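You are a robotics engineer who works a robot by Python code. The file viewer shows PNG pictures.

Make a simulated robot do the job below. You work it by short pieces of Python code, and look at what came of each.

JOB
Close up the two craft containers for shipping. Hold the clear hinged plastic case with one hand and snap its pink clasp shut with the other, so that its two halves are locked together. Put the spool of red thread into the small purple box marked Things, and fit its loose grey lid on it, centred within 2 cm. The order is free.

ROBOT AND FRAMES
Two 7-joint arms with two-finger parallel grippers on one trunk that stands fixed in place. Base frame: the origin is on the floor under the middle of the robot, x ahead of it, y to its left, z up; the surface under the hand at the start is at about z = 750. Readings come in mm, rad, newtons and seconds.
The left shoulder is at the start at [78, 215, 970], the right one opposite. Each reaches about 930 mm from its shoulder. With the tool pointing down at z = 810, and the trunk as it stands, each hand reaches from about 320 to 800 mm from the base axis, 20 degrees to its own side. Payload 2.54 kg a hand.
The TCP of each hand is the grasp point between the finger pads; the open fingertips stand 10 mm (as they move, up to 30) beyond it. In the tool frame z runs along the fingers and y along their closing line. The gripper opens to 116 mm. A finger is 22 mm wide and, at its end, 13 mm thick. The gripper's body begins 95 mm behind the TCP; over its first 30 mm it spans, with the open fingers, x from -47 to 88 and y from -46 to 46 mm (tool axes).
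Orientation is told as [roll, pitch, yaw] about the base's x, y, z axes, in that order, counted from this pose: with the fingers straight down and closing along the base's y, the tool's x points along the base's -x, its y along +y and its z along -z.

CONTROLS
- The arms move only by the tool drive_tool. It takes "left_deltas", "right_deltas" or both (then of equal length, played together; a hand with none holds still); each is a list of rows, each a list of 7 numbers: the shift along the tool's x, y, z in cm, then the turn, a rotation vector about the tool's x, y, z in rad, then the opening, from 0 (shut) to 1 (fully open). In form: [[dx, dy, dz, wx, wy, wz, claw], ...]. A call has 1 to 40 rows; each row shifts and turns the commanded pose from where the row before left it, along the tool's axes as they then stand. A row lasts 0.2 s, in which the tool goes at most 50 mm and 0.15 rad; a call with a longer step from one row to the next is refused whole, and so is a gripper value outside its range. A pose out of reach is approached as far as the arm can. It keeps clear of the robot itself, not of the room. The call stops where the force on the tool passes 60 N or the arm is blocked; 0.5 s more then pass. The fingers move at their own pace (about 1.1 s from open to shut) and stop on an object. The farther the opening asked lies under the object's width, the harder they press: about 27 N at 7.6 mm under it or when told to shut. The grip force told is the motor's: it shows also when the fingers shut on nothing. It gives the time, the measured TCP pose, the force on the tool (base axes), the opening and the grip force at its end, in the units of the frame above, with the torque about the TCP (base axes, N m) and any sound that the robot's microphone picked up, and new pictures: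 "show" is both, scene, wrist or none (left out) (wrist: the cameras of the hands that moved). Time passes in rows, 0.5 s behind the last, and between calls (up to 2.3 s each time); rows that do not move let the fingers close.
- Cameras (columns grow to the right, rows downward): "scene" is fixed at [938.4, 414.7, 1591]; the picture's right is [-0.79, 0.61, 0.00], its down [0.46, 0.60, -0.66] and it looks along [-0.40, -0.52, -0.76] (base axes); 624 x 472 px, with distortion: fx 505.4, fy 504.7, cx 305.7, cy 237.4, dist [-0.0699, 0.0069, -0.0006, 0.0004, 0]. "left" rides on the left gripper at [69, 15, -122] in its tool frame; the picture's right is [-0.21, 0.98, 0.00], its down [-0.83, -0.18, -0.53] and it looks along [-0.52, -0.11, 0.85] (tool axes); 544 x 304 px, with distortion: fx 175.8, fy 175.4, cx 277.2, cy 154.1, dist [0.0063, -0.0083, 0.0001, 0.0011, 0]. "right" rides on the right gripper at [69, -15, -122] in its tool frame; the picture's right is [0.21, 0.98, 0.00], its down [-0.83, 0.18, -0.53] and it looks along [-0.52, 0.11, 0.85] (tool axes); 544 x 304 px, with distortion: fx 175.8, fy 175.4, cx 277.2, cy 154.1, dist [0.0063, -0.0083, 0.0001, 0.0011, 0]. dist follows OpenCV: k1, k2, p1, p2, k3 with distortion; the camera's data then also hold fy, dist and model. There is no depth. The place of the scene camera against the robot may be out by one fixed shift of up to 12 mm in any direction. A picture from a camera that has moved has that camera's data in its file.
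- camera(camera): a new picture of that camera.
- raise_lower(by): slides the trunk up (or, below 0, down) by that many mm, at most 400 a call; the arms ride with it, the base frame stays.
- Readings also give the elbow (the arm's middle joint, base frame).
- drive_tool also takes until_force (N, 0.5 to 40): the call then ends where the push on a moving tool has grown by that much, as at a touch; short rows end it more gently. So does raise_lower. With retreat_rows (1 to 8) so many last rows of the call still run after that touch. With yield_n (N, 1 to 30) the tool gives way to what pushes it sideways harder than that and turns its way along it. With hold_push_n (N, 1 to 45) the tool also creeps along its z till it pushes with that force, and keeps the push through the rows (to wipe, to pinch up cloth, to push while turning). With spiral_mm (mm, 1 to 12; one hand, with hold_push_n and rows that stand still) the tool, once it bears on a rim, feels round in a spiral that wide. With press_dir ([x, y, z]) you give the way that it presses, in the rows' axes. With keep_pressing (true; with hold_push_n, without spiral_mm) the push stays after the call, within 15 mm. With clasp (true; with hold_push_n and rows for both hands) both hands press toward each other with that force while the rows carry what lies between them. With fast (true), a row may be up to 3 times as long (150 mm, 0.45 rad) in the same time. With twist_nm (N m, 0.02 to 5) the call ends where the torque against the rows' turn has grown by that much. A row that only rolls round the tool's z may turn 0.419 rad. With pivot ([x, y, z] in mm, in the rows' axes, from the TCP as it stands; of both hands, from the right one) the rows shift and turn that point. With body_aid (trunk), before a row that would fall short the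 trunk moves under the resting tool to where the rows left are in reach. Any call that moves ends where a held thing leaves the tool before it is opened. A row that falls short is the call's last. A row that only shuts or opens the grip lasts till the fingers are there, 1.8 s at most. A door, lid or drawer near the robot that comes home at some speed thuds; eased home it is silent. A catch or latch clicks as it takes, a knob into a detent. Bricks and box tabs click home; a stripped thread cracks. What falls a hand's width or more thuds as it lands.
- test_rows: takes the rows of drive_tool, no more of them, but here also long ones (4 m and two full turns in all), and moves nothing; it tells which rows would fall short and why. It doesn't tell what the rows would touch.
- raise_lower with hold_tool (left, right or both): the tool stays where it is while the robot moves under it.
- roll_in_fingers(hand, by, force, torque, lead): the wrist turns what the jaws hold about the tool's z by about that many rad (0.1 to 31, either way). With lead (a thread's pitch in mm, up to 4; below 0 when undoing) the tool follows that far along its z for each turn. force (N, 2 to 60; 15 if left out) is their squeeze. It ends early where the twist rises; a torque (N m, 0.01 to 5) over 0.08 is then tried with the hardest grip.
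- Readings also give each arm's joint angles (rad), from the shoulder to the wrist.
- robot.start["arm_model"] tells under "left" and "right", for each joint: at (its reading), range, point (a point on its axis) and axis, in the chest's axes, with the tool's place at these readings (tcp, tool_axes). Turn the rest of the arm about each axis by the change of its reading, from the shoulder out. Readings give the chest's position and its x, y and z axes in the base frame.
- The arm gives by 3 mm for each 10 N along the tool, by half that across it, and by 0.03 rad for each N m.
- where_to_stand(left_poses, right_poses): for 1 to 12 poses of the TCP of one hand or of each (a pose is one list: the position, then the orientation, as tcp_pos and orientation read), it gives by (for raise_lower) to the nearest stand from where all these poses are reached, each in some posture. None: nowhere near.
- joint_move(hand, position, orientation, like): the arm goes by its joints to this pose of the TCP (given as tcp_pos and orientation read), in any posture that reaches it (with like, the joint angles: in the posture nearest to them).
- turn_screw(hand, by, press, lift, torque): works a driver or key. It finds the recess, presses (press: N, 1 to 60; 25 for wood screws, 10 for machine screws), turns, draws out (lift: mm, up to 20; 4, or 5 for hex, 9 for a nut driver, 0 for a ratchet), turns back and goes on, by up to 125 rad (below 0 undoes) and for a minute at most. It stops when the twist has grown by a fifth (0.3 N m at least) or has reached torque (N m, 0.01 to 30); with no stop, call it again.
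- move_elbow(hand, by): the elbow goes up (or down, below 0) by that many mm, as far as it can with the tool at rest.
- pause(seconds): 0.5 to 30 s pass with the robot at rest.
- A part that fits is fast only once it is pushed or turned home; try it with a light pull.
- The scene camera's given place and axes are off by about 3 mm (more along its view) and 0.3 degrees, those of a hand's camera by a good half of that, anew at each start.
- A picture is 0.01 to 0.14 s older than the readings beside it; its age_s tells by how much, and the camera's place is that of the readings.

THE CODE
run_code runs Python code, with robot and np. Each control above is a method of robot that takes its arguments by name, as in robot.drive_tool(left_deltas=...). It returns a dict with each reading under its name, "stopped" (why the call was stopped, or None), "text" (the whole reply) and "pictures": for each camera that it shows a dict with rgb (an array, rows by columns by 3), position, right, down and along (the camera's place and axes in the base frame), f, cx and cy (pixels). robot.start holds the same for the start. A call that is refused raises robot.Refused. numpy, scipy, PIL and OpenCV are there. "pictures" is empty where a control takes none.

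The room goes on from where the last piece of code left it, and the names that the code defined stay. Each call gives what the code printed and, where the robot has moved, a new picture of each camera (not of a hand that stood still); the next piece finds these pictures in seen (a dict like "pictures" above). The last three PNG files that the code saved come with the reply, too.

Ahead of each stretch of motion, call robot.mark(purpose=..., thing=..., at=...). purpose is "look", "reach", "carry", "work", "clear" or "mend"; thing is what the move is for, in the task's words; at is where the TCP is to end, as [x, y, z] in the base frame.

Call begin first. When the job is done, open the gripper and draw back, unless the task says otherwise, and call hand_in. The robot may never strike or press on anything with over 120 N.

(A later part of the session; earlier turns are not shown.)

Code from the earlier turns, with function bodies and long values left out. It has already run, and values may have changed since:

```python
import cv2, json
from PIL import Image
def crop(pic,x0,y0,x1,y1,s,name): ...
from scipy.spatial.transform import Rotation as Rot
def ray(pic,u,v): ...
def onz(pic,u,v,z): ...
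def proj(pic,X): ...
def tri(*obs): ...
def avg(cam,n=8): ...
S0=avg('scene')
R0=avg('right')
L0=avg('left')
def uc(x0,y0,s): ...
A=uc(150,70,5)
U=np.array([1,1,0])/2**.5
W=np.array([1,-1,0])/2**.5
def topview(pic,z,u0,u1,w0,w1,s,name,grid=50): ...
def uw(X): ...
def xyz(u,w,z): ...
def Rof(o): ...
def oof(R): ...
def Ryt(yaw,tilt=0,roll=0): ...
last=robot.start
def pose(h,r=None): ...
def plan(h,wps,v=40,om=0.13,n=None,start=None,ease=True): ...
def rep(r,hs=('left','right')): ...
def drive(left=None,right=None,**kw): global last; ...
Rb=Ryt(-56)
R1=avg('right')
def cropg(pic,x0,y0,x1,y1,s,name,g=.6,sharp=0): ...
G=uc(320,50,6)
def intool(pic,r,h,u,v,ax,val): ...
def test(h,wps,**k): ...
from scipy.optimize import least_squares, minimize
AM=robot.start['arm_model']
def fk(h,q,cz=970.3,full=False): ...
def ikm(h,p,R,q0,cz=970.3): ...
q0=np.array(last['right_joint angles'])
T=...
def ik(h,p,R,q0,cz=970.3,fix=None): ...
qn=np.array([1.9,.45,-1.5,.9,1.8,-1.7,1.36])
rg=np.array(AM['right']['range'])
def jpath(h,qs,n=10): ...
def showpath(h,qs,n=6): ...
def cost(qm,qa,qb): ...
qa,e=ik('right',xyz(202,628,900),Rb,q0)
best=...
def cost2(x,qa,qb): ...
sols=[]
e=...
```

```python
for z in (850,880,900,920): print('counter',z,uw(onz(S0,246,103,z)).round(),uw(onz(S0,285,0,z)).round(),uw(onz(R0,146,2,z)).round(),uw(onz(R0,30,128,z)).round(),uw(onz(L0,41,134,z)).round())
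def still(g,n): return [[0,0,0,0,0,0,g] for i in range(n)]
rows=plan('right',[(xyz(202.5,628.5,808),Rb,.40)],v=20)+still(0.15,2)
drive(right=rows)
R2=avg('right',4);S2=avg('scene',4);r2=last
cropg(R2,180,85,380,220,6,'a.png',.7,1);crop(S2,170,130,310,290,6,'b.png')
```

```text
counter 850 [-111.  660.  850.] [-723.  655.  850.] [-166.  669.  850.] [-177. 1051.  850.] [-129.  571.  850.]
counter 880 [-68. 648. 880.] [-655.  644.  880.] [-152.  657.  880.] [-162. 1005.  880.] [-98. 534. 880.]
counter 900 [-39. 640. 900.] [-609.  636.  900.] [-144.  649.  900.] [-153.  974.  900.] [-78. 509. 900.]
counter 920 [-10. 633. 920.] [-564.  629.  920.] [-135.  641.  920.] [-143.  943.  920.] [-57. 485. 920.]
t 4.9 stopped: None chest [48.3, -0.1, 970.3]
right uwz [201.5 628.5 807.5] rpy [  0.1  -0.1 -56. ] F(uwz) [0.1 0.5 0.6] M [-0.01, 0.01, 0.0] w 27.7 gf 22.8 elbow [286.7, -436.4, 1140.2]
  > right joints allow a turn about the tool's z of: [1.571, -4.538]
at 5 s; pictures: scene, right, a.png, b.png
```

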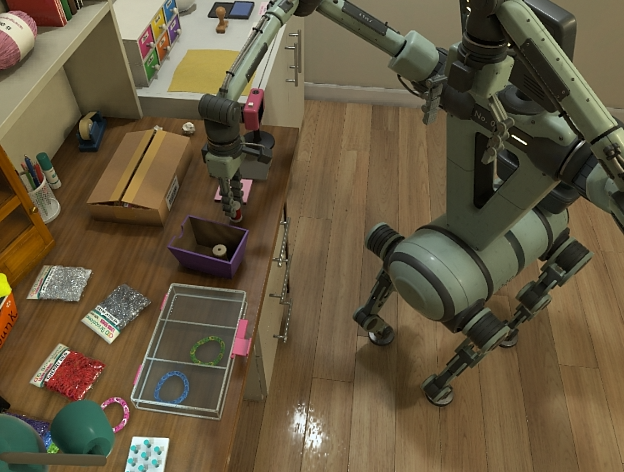

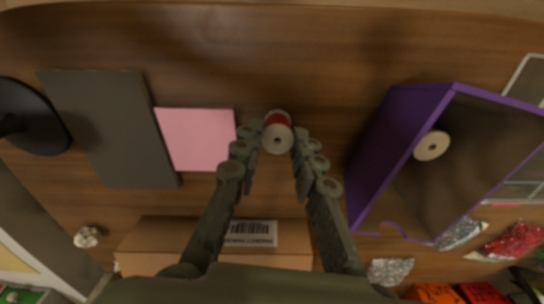

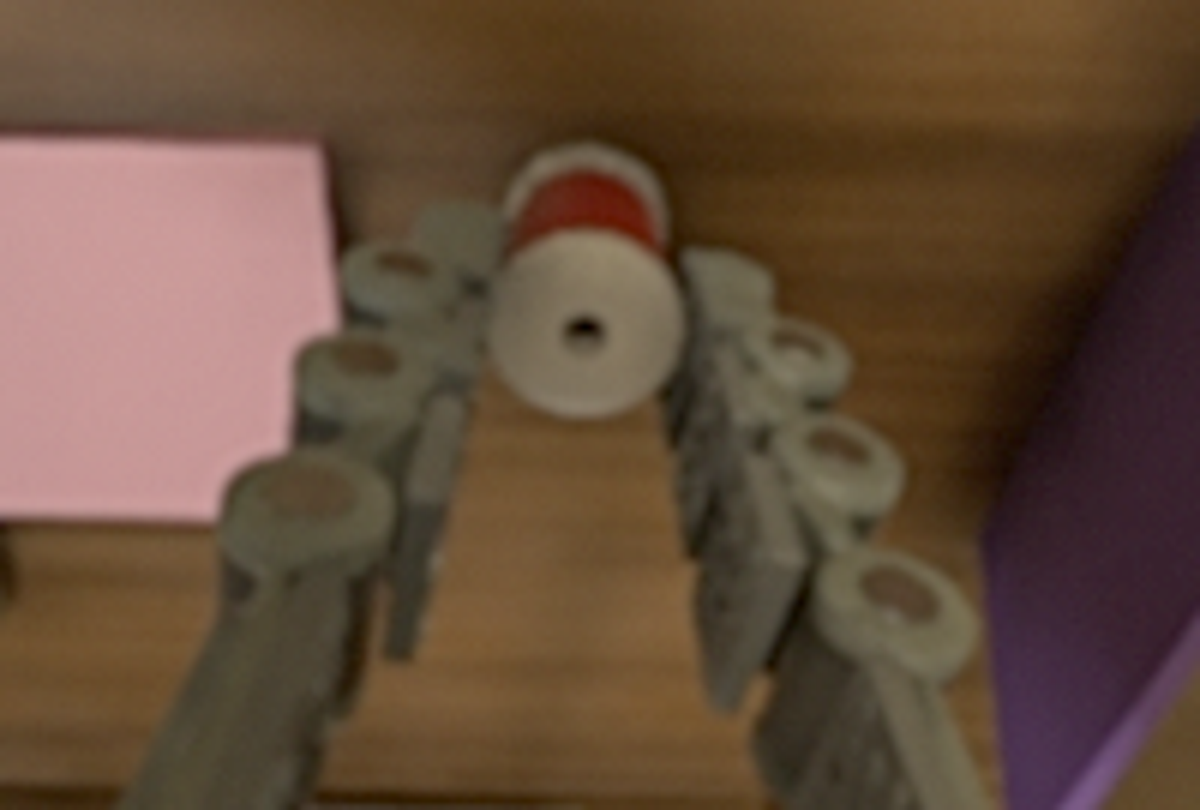

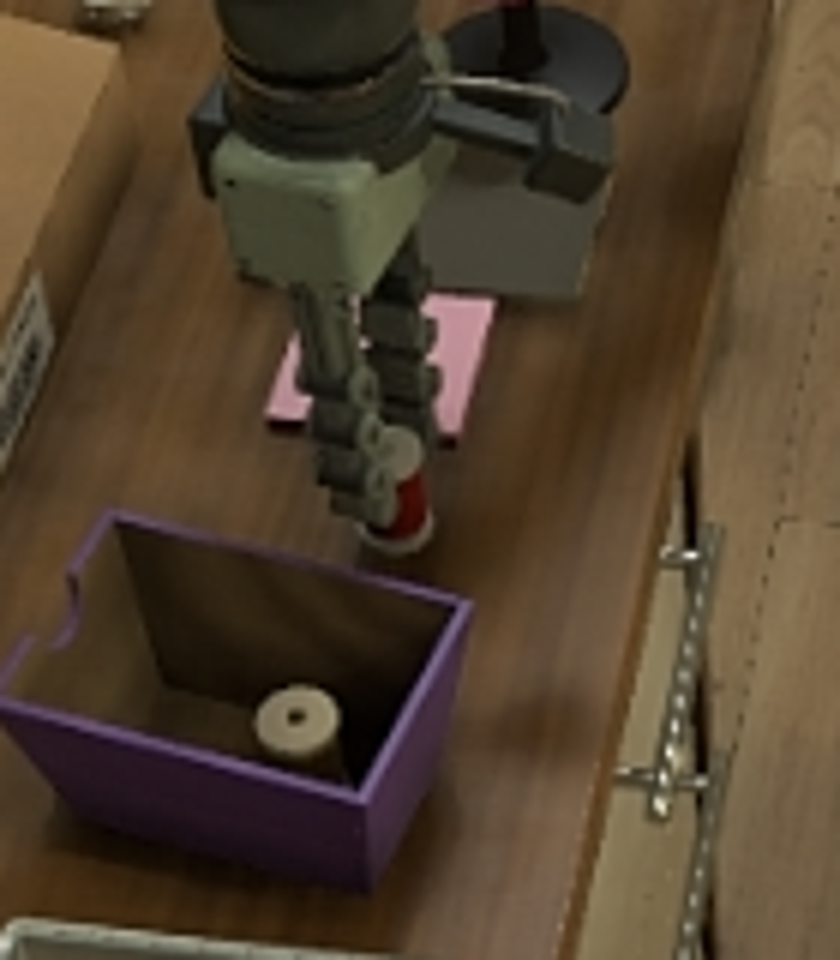

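```python
x,qb=sols[1];qm1,qm2=x[:7].copy(),x[7:].copy()
def jm(h,q):
    global last
    p,R=fk(h,q,last['chest position'][2]);last=robot.joint_move(hand=h,position=p.tolist(),orientation=oof(R).tolist(),like=list(map(float,q)));rep(last,[h]);print(last[h+'_joint angles'],q)
    return np.abs(np.array(last[h+'_joint angles'])-q).max()
robot.mark(purpose='carry',thing='spool of red thread',at=xyz(322,670,812).tolist())
drive(right=plan('right',[(xyz(201,628.5,840),Rb,.15),(xyz(195,629,895),Rb,.15)],v=35))
if last['stopped'] is None and last['right_grip_width']>24:
    e=jm('right',qm1)
    showpath('right',[np.array(last['right_joint angles']),qm2,qb],4)
```

```text
t 6.2 stopped: None chest [47.8, 0.0, 969.1]
right uwz [197.2 629.5 896.4] rpy [ -0.1  -0.1 -56. ] F(uwz) [-0.2 -0.5 -0.5] M [0.0, 0.04, 0.01] w 27.7 gf 22.9 elbow [271.9, -441.3, 1153.7]
  > right joints allow a turn about the tool's z of: [1.571, -4.538]
t 8.4 stopped: None chest [49.1, -0.2, 969.7]
right uwz [120.8 613.4 909.9] rpy [ 39.9   1.2 -56.4] F(uwz) [0.7 0.1 0.3] M [-0.02, 0.01, 0.0] w 27.2 gf 23.1 elbow [97.4, -562.6, 984.8]
[-0.445, 1.588, 0.799, 2.007, 1.836, -1.194, 1.464] [-0.51   1.583  0.868  2.013  1.829 -1.193  1.468]
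[[ 120.  115.  119.  128.  132.  179.  229.  277.  322.]
 [ 614.  617.  617.  614.  614.  656.  679.  683.  668.]
 [ 910.  907.  905.  905.  910.  902.  897.  899.  910.]
 [  40.   40.   40.   39.   37.   28.   19.    9.    0.]
 [ -28.  -33.  -29.  -18.   -8.   69.  154.  240.  322.]
 [ 588.  591.  592.  590.  586.  641.  674.  683.  668.]
 [1090. 1087. 1085. 1088. 1097. 1109. 1120. 1131. 1145.]
 [ 100.   97.  103.  114.  121.  206.  282.  343.  385.]
 [-565. -565. -565. -564. -563. -539. -494. -430. -351.]
 [ 983.  975.  970.  972.  984. 1007. 1031. 1053. 1071.]]
at 8 s; pictures: scene, right
```

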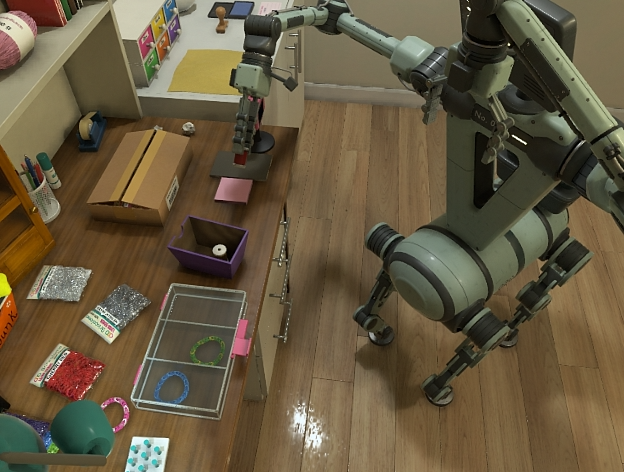

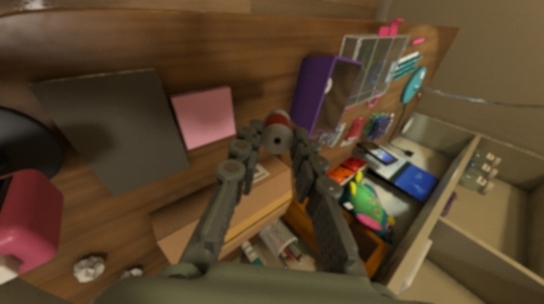

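```python
R3=avg('right',6);r3=last
e=jm('right',qm2)
q=np.array(last['right_joint angles'])
qb,_=ik('right',xyz(322,670,900),Rb,qb,fix=(2,-1.9))
showpath('right',[q,qb],6)
zmin=min(p[2] for p,R,J_ in jpath('right',[q,qb]))
if last['stopped'] is None and zmin>890 and last['right_grip_width']>24:
    jm('right',qb)
R4=avg('right',6);S4=avg('scene',4);r4=last
cropg(R3,330,5,430,75,12,'a.png',.7,1);cropg(R4,190,40,390,200,6,'b.png',.5,1);cropg(R4,380,0,544,150,7,'c.png',.7,1)
```

```text
t 13.4 stopped: None chest [49.1, -0.1, 969.5]
right uwz [132.9 612.9 910.3] rpy [ 37.2   0.3 -56.7] F(uwz) [-0.8  0.3  0.3] M [-0.01, 0.03, 0.01] w 27.2 gf 23.5 elbow [98.4, -546.7, 1079.6]
[0.03, 1.878, 0.148, 1.99, 2.03, -0.962, 1.405] [ 1.828  1.499 -1.457  1.991  1.789 -1.249  1.516]
[[ 133.   90.  113.  184.  259.  308.  322.]
 [ 614.  675.  689.  671.  647.  644.  670.]
 [ 910.  867.  803.  760.  756.  796.  900.]
 [  37.   41.   43.   43.   36.   21.    0.]
 [  -7.  -63.  -45.   40.  155.  258.  322.]
 [ 586.  660.  712.  738.  737.  713.  670.]
 [1097. 1045.  975.  934.  946. 1016. 1135.]
 [  95.   90.  135.  214.  299.  361.  380.]
 [-548. -564. -558. -530. -483. -421. -349.]
 [1079.  996.  927.  898.  920.  990. 1087.]]
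at 13 s; pictures: scene, right, a.png, b.png, c.png
```

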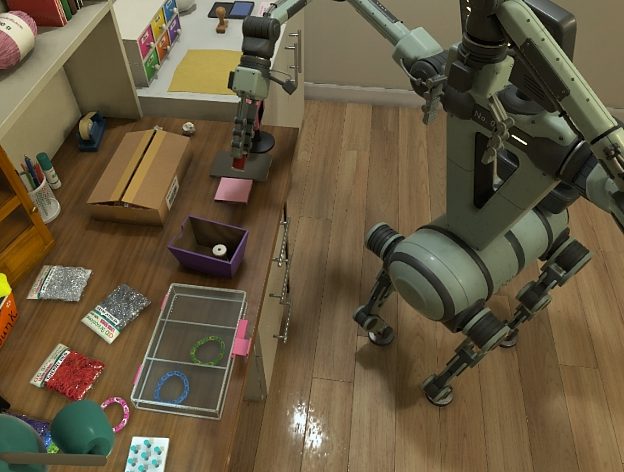

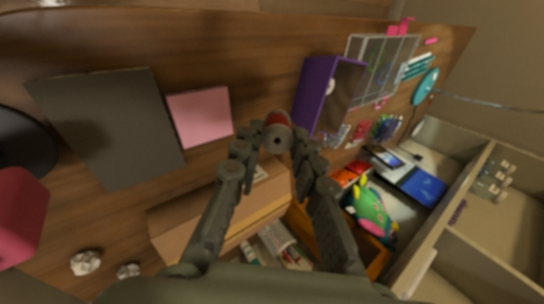

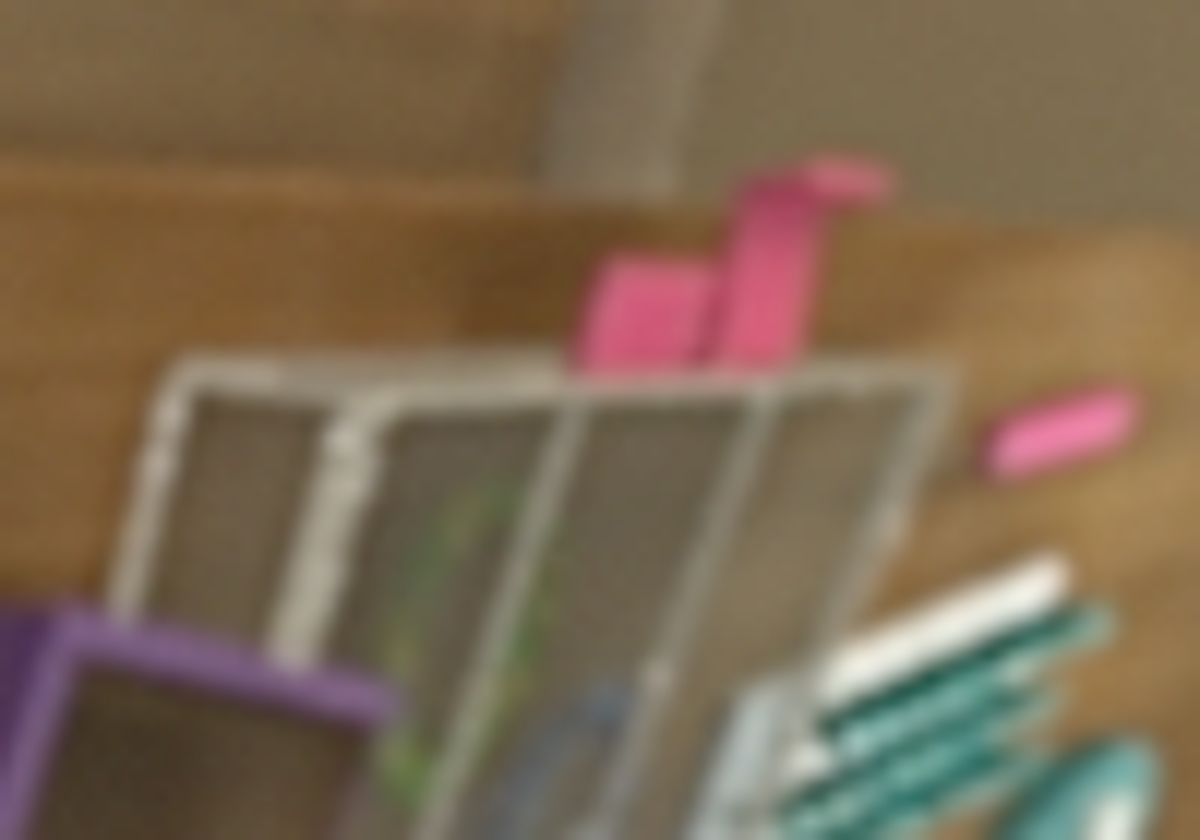

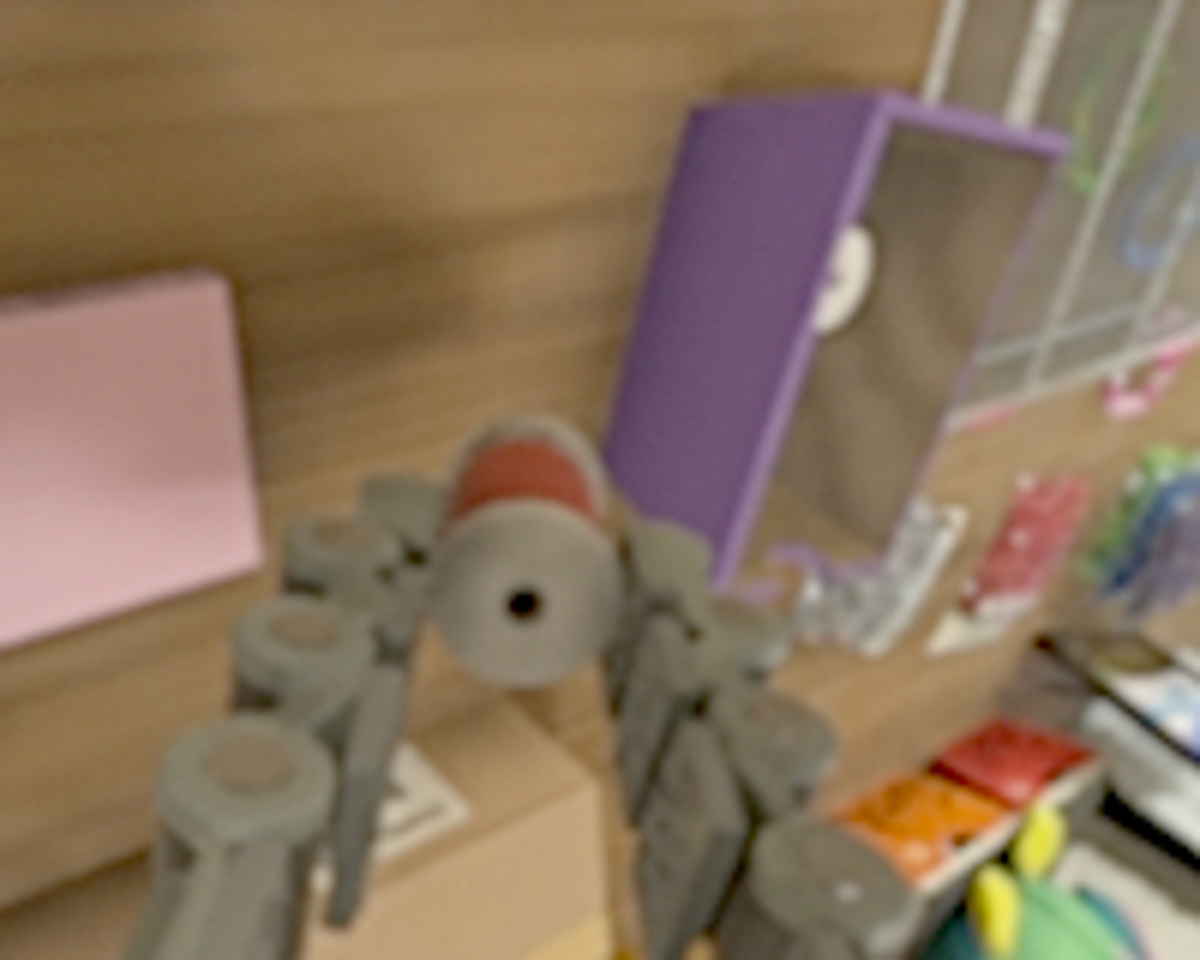

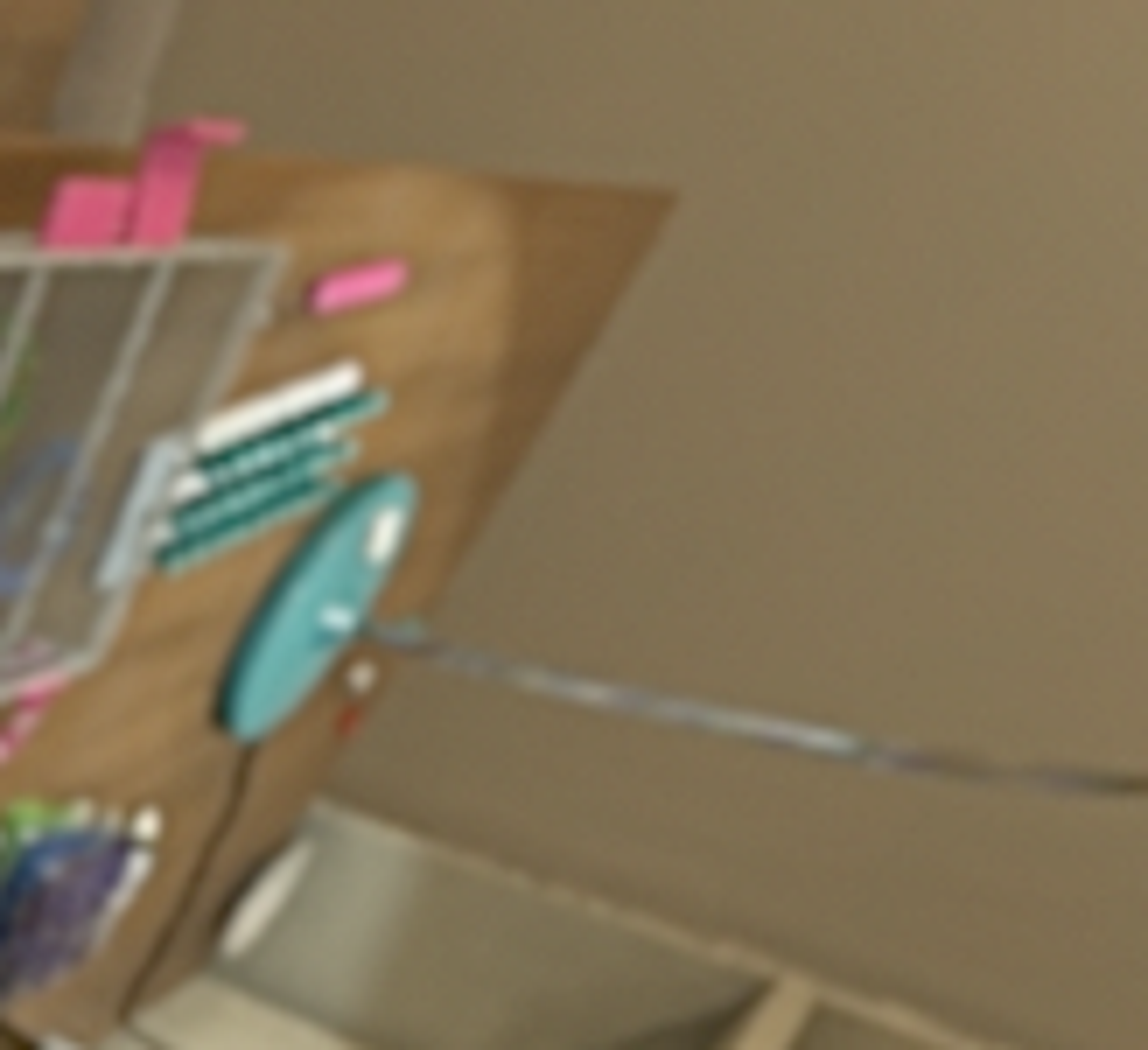

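```python
print(last['text'])
c=robot.camera(camera='scene');print(c['text'])
test('right',[(xyz(322,670,900),Rb,.15)])
test('right',[(xyz(322,670,900),Rb,.15)],n=30)
for via,R in [(xyz(132,580,900),Ryt(-56,10,38)),(xyz(150,520,890),Ryt(-56,20,30)),(xyz(200,450,880),Ryt(-56,20,20)),(xyz(200,400,850),Ryt(-56,30,0)),(xyz(200,560,880),Ryt(-56,60,30))]:
    test('right',[(via,R,.15),(xyz(322,670,900),Rb,.15)])
```

```text
time: 13.4
left_tcp_pos: [332.0, 39.8, 1072.2]
left_orientation: [-0.001, -0.001, 0.003]
left_wrist_force: [0.0, 0.1, -0.2]
left_moment: [0.02, -0.03, 0.03]
left_grip_width: 116.2
left_grasp_force: 0.1
left_joint angles: [2.155, 0.429, -1.161, 1.813, -0.829, 1.988, -1.475]
left_elbow: [345.5, 344.5, 1157.9]
right_tcp_pos: [527.4, -339.4, 910.3]
right_orientation: [0.65, 0.006, -0.989]
right_wrist_force: [-0.4, -0.8, 0.3]
right_moment: [-0.01, 0.03, 0.01]
right_grip_width: 27.2
right_grasp_force: 23.5
right_joint angles: [0.03, 1.878, 0.148, 1.99, 2.03, -0.962, 1.405]
right_elbow: [98.4, -546.7, 1079.6]
trunk travel left (down, up): [-207.0, 82.0]
chest position: [49.1, -0.1, 969.5]
chest axes: [[1.0, 0.0, 0.0], [0.0, 1.0, -0.0002], [0.0, 0.0002, 1.0]]
taken
7 right hand would fall short: row 7 (row 7: joint 1, 2 at its end (1 is at the shoulder); short by 21.0 mm and 0.07 rad; another posture of the arm reaches the last pose; with body_aid the robot looks for a place from which the rows are in reach)
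30 right hand would fall short: row 26, 27, 28, 29 (row 26: joint 1, 2 at its end (1 is at the shoulder); short by 3.0 mm and 0.017 rad; another posture of the arm reaches the last pose; with body_aid the robot looks for a place from which the rows are in reach)
9 right hand would fall short: row 9 (row 9: joint 1, 2 at its end (1 is at the shoulder); short by 25.0 mm and 0.035 rad; another posture of the arm reaches the last pose; with body_aid the robot looks for a place from which the rows are in reach)
12 right hand would fall short: row 12 (row 12: joint 1, 2 at its end (1 is at the shoulder); short by 30.0 mm and 0.052 rad; another posture of the arm reaches the last pose; with body_aid the robot looks for a place from which the rows are in reach)
15 right hand would fall short: row 14, 15 (row 14: joint 1, 2 at its end (1 is at the shoulder); short by 10.0 mm and 0.017 rad; another posture of the arm reaches the last pose; with body_aid the robot looks for a place from which the rows are in reach)
19 right hand would fall short: row 9, 19 (row 9: the arm would meet the other arm; short by 9.0 mm and 0.087 rad; another posture of the arm reaches the last pose; with body_aid the robot looks for a place from which the rows are in reach)
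23 right hand would fall short: row 22, 23 (row 22: joint 1, 2 at its end (1 is at the shoulder); short by 13.0 mm and 0.052 rad; another posture of the arm reaches the last pose; with body_aid the robot looks for a place from which the rows are in reach)
at 13 s; pictures: scene
```

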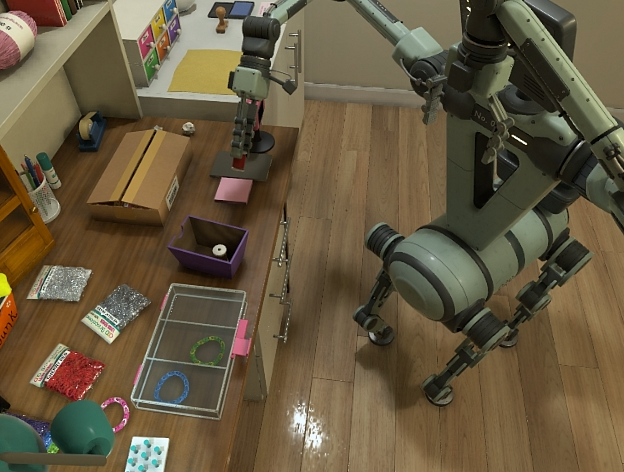

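```python
qa=np.array(last['right_joint angles'])
def handpts(p,R,half=35):
    L=[(x,y,z) for x in(-47,0,47) for y in(-46,46) for z in(-95,-125,-170,-235)]+[(88,y,z) for y in(-35,35) for z in (-100,-140)]+[(x,y,z) for x in(-13,13) for y in(-half,half) for z in(-55,-25,0)]
    return p+np.array(L)@R.T
def dbox(Pts,lo,hi):
    Q=np.c_[Pts@U,Pts@W,Pts[:,2]];return np.linalg.norm(np.maximum(np.maximum(np.array(lo)-Q,Q-np.array(hi)),0),axis=1).min()
CAM=((-118,605,820),(-22,652,902))
def cost3(qm):
    Pth=jpath('right',[qa,qm,qb],8);ps=np.array([p for p,R,J_ in Pth])
    L=np.sqrt((np.diff(ps,axis=0)**2).sum(1)+25).sum()
    O=sum(np.sqrt(1e-3+(cv2.Rodrigues(a[1].T@b[1])[0]**2).sum()) for a,b in zip(Pth[:-1],Pth[1:]))
    pen=(np.clip(897-ps[:,2],0,None)**2).sum()*.3+sum(max(0,60-dbox(handpts(p,R),*CAM))**2 for p,R,J_ in Pth)*.3
    return L+150*O+pen
b=[(a+.15,b_-.15) for a,b_ in rg];b[0]=(1.5,2.1);b[1]=(1.70,1.9)
s=minimize(cost3,np.array([1.6,1.72,-1.2,2.1,1.8,-1.2,1.5]),bounds=b,method='L-BFGS-B');qm3=s.x
print(qm3,np.degrees(oof(fk('right',qm3)[1])));showpath('right',[qa,qm3,qb],6)
print([round(dbox(handpts(p,R),*CAM)) for p,R,J_ in jpath('right',[qa,qm3,qb],6)])
print('lamp check',uw(pose('left')[0]))
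```

```text
[ 1.969  1.7   -1.457  2.186  1.794 -1.184  1.564] [ 47.398  -2.64  -59.676]
[[ 133.  103.   83.   75.   76.   85.   96.  132.  170.  210.  248.  285.  322.]
 [ 614.  620.  619.  614.  605.  593.  580.  618.  647.  667.  677.  679.  670.]
 [ 910.  922.  929.  933.  938.  944.  953.  941.  925.  910.  899.  895.  900.]
 [  37.   39.   41.   43.   45.   46.   47.   40.   31.   23.   15.    7.    0.]
 [  -7.  -39.  -62.  -76.  -81.  -77.  -69.  -15.   49.  118.  189.  257.  322.]
 [ 586.  580.  572.  563.  554.  543.  529.  587.  632.  664.  681.  683.  670.]
 [1097. 1106. 1107. 1106. 1105. 1107. 1112. 1122. 1126. 1126. 1126. 1128. 1135.]
 [  95.   65.   44.   33.   33.   41.   54.  122.  188.  250.  303.  348.  380.]
 [-548. -552. -556. -559. -562. -564. -565. -562. -545. -513. -468. -413. -349.]
 [1079. 1065. 1043. 1018.  994.  975.  962.  989. 1015. 1039. 1060. 1076. 1087.]]
[77, 69, 62, 58, 61, 71, 85, 96, 126, 170, 217, 263, 308]
lamp check [ 262.902  206.617 1072.2  ]
at 13 s; pictures: none, as the robot has not moved
```

```python
robot.mark(purpose='mend',thing='spool of red thread',at=fk('right',qm3)[0].tolist())
e=jm('right',qm3)
q=np.array(last['right_joint angles'])
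showpath('right',[q,qb],6)
zmin=min(p[2] for p,R,J_ in jpath('right',[q,qb]))
if last['stopped'] is None and zmin>890 and last['right_grip_width']>24:
    robot.mark(purpose='carry',thing='spool of red thread',at=xyz(322,670,812).tolist())
    jm('right',qb)
R4=avg('right',6);S4=avg('scene',4);r4=last
cropg(R4,190,40,390,200,6,'b.png',.5,1);cropg(R4,380,0,544,150,7,'c.png',.7,1)
```

```text
t 17.6 stopped: None chest [47.1, 0.1, 966.6]
right uwz [ 95.4 582.  952.3] rpy [ 47.3  -2.9 -59.5] F(uwz) [-0.2 -0.5  0.3] M [0.0, 0.0, 0.01] w 27.2 gf 23.5 elbow [51.6, -564.2, 967.5]
[1.789, 1.7, -1.286, 2.182, 1.81, -1.168, 1.555] [ 1.969  1.7   -1.457  2.186  1.794 -1.184  1.564]
[[  96.  136.  178.  219.  256.  290.  322.]
 [ 581.  616.  642.  660.  670.  673.  670.]
 [ 955.  938.  918.  899.  887.  886.  900.]
 [  47.   40.   33.   24.   16.    8.    0.]
 [ -69.  -14.   51.  122.  193.  260.  322.]
 [ 530.  590.  636.  667.  683.  684.  670.]
 [1114. 1117. 1115. 1113. 1113. 1119. 1135.]
 [  52.  123.  192.  255.  308.  351.  380.]
 [-565. -562. -545. -513. -468. -413. -349.]
 [ 970.  985. 1004. 1025. 1047. 1068. 1087.]]
at 18 s; pictures: scene, right, b.png, c.png
```

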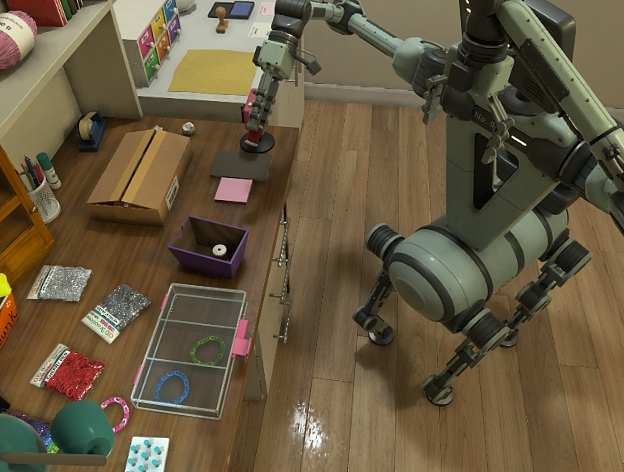

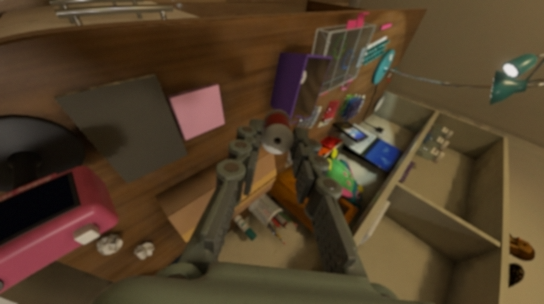

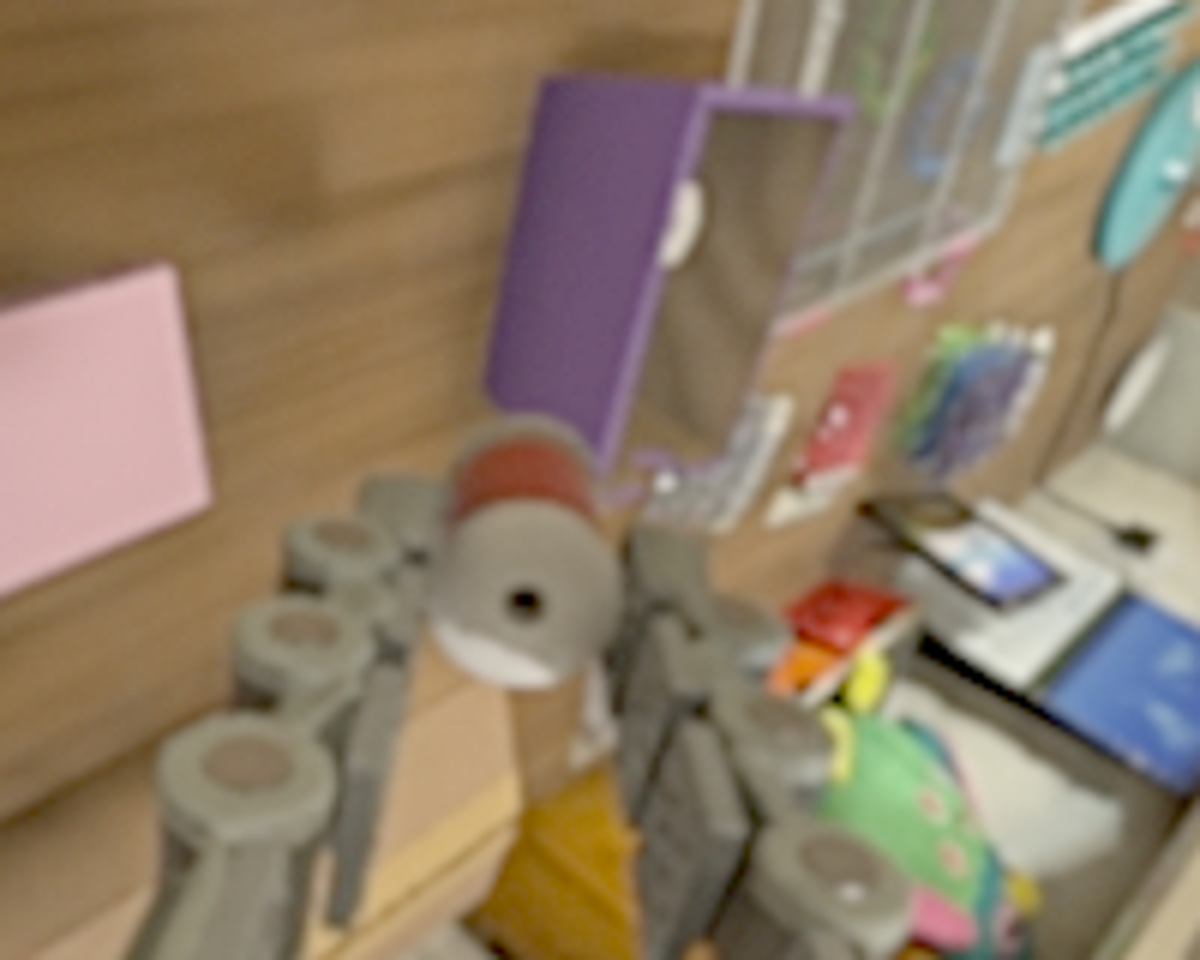

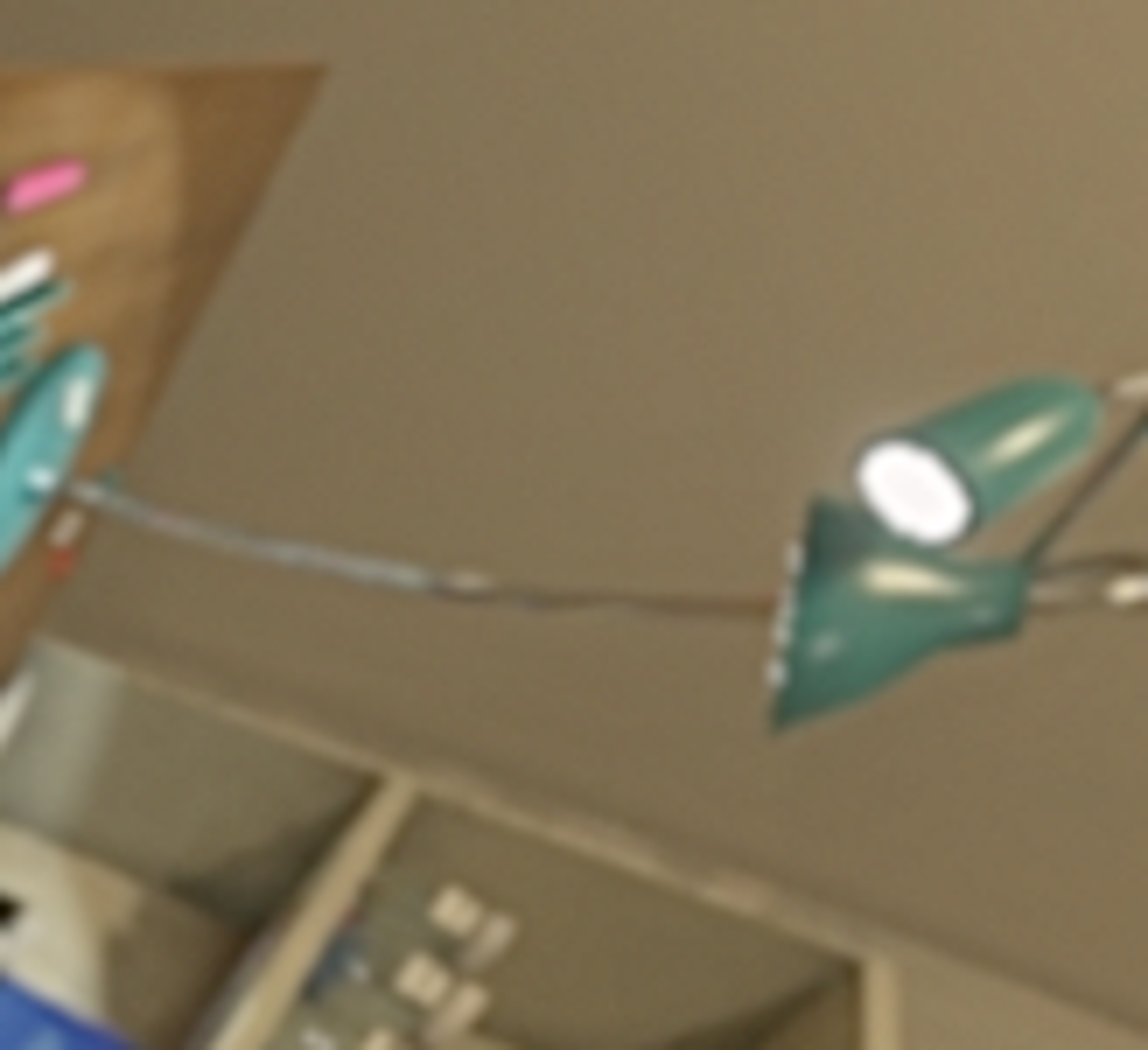

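```python
print('lamp',uw(tri((R4,*uc(380,0,7)(985,450)),(S0,82,428))[0]))
rows=plan('right',[(xyz(322,668,897),Rb,.15)],v=35,om=.11)
t=robot.test_rows(right_deltas=rows)['text'];print(len(rows),t)
if t.startswith('every'):
    robot.mark(purpose='carry',thing='spool of red thread',at=xyz(322,670,812).tolist())
    drive(right=rows);print(last['right_joint angles'])
    R5=avg('right',8);S5=avg('scene',4);r5=last
    cropg(R5,200,40,360,200,7,'b.png',.45,1);cropg(R5,380,0,544,150,7,'c.png',.7,1)
```

```text
lamp [ 822.315  588.869 1137.618]
10 every row is in reach
t 20.1 stopped: None chest [48.0, -0.3, 970.4]
right uwz [322.1 666.7 894.9] rpy [  0.2   0.2 -56.4] F(uwz) [-0.8  0.3 -0.4] M [0.02, -0.02, -0.01] w 27.2 gf 22.5 elbow [387.4, -356.4, 1051.0]
  > right joints allow a turn about the tool's z of: [1.571, -4.363]
[1.824, 0.478, -1.574, 0.876, 1.677, -1.799, 1.396]
at 20 s; pictures: scene, right, b.png, c.png
```

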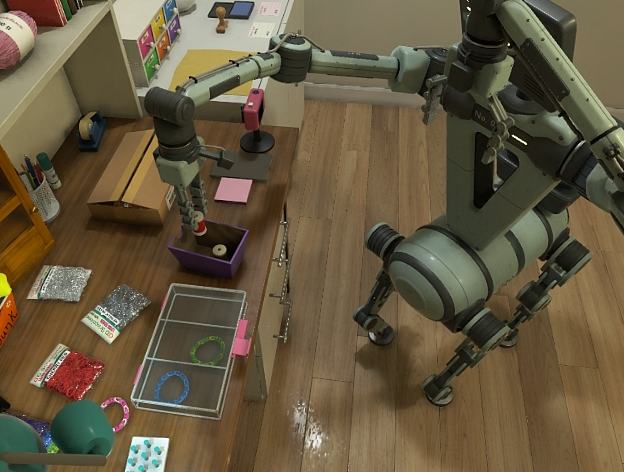

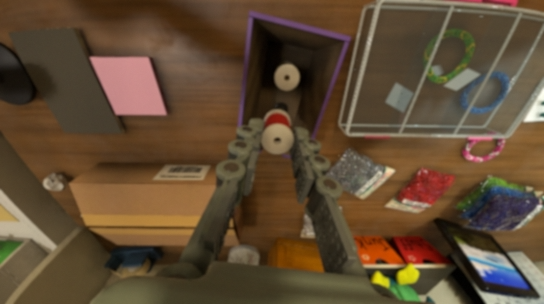

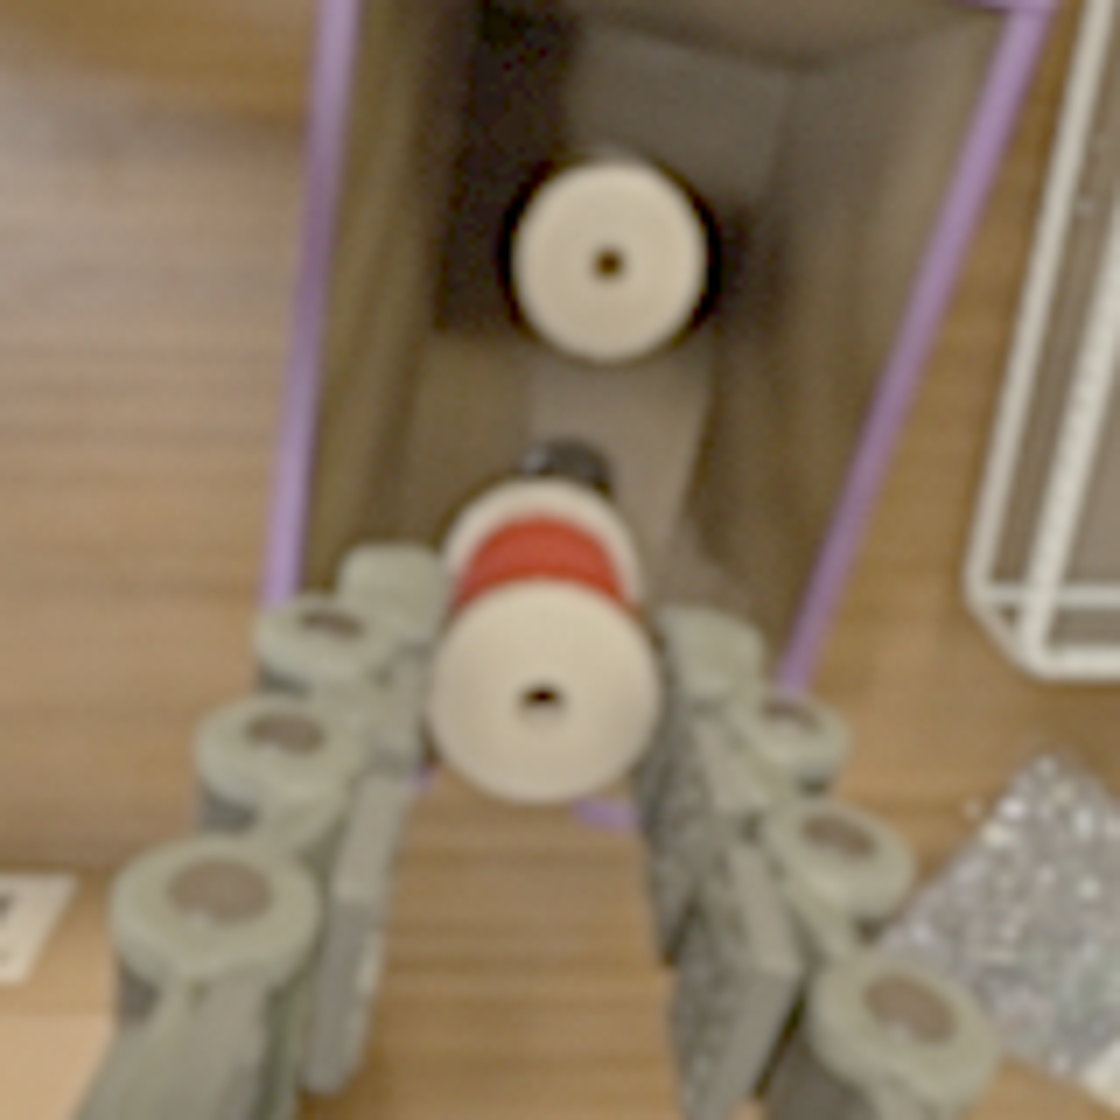

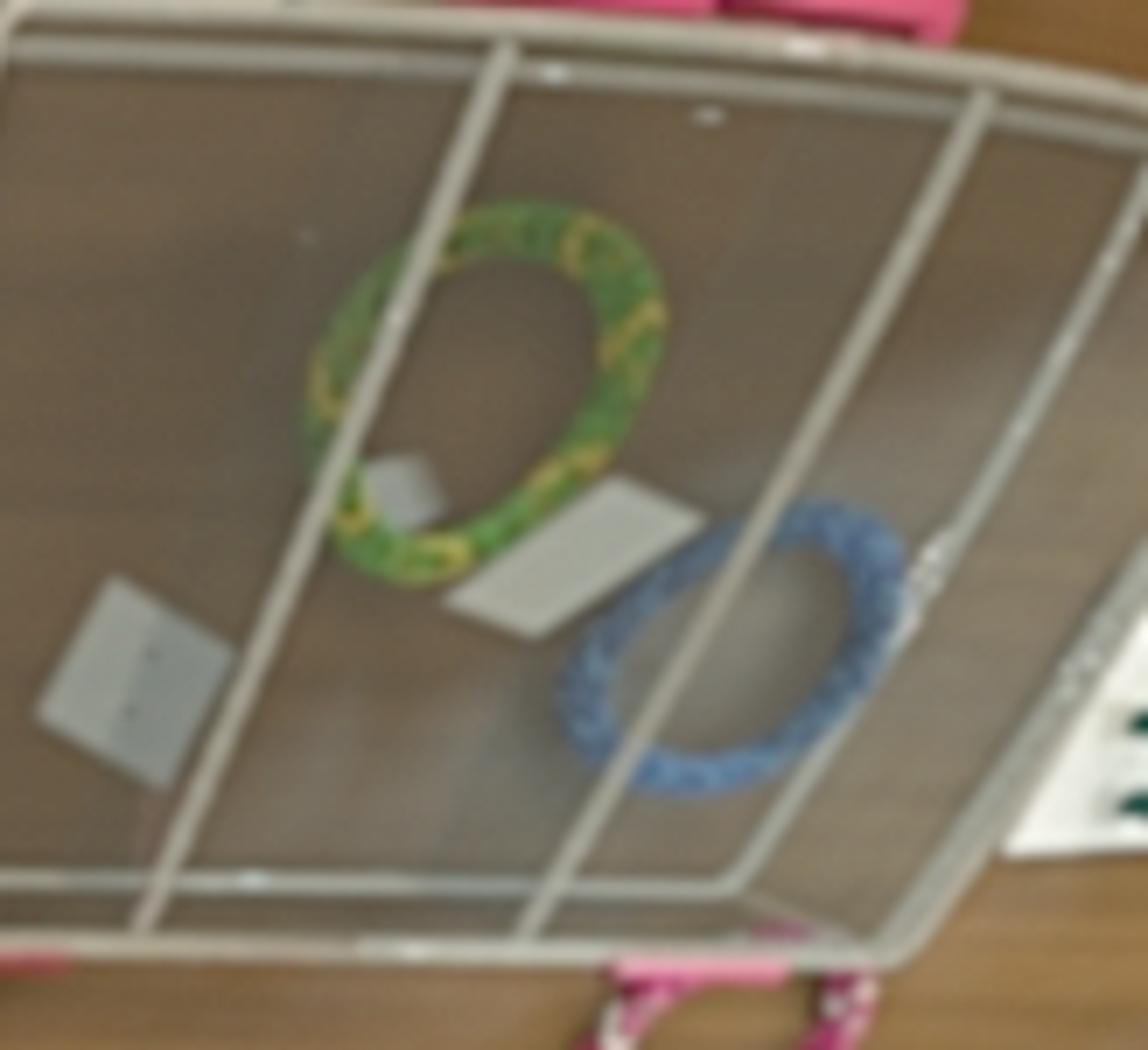

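```python
K=uc(200,40,7)
cropg(R5,230,0,370,140,8,'a.png',.45,1)
print('spool2',uw(tri((R5,*K(608,263)),(R1,*G(446,428)),(R2,431.5,146))[0]),uw(tri((R5,*K(608,263)),(S0,*A(347,898)))[0]))
for z in (755,760,765,770):
    print(z,'btn near',uw(onz(R5,*K(568,440),z)).round(1),'L',uw(onz(R5,*K(520,472),z)).round(1),'R',uw(onz(R5,*K(612,478),z)).round(1),' R1:',uw(onz(R1,*G(298,555),z)).round(1),uw(onz(R1,*G(283,530),z)).round(1),uw(onz(R1,*G(255,595),z)).round(1))
topview(R5,755,270,390,570,730,7,'b.png',10)
im=np.array(Image.open('b.png'));Image.fromarray((255*(im/255)**.5).astype(np.uint8)).save('b.png')
topview(R5,826,260,400,560,740,6,'c.png',10)
```

```text
spool2 [331.444 627.779 800.726] [331.601 627.833 802.083]
755 btn near [327.3 669.9 755. ] L [317.1 677.  755. ] R [337. 678. 755.]  R1: [338.1 678.4 755. ] [332.3 671.6 755. ] [330.7 690.2 755. ]
760 btn near [327.1 668.5 760. ] L [317.2 675.4 760. ] R [336.7 676.4 760. ]  R1: [335.1 675.8 760. ] [329.4 669.1 760. ] [327.8 687.3 760. ]
765 btn near [327.  667.1 765. ] L [317.2 673.9 765. ] R [336.4 674.9 765. ]  R1: [332.1 673.2 765. ] [326.5 666.6 765. ] [325.  684.4 765. ]
770 btn near [326.9 665.7 770. ] L [317.3 672.3 770. ] R [336.  673.3 770. ]  R1: [329.  670.5 770. ] [323.6 664.1 770. ] [322.1 681.6 770. ]
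at 20 s; pictures: a.png, b.png, c.png
```

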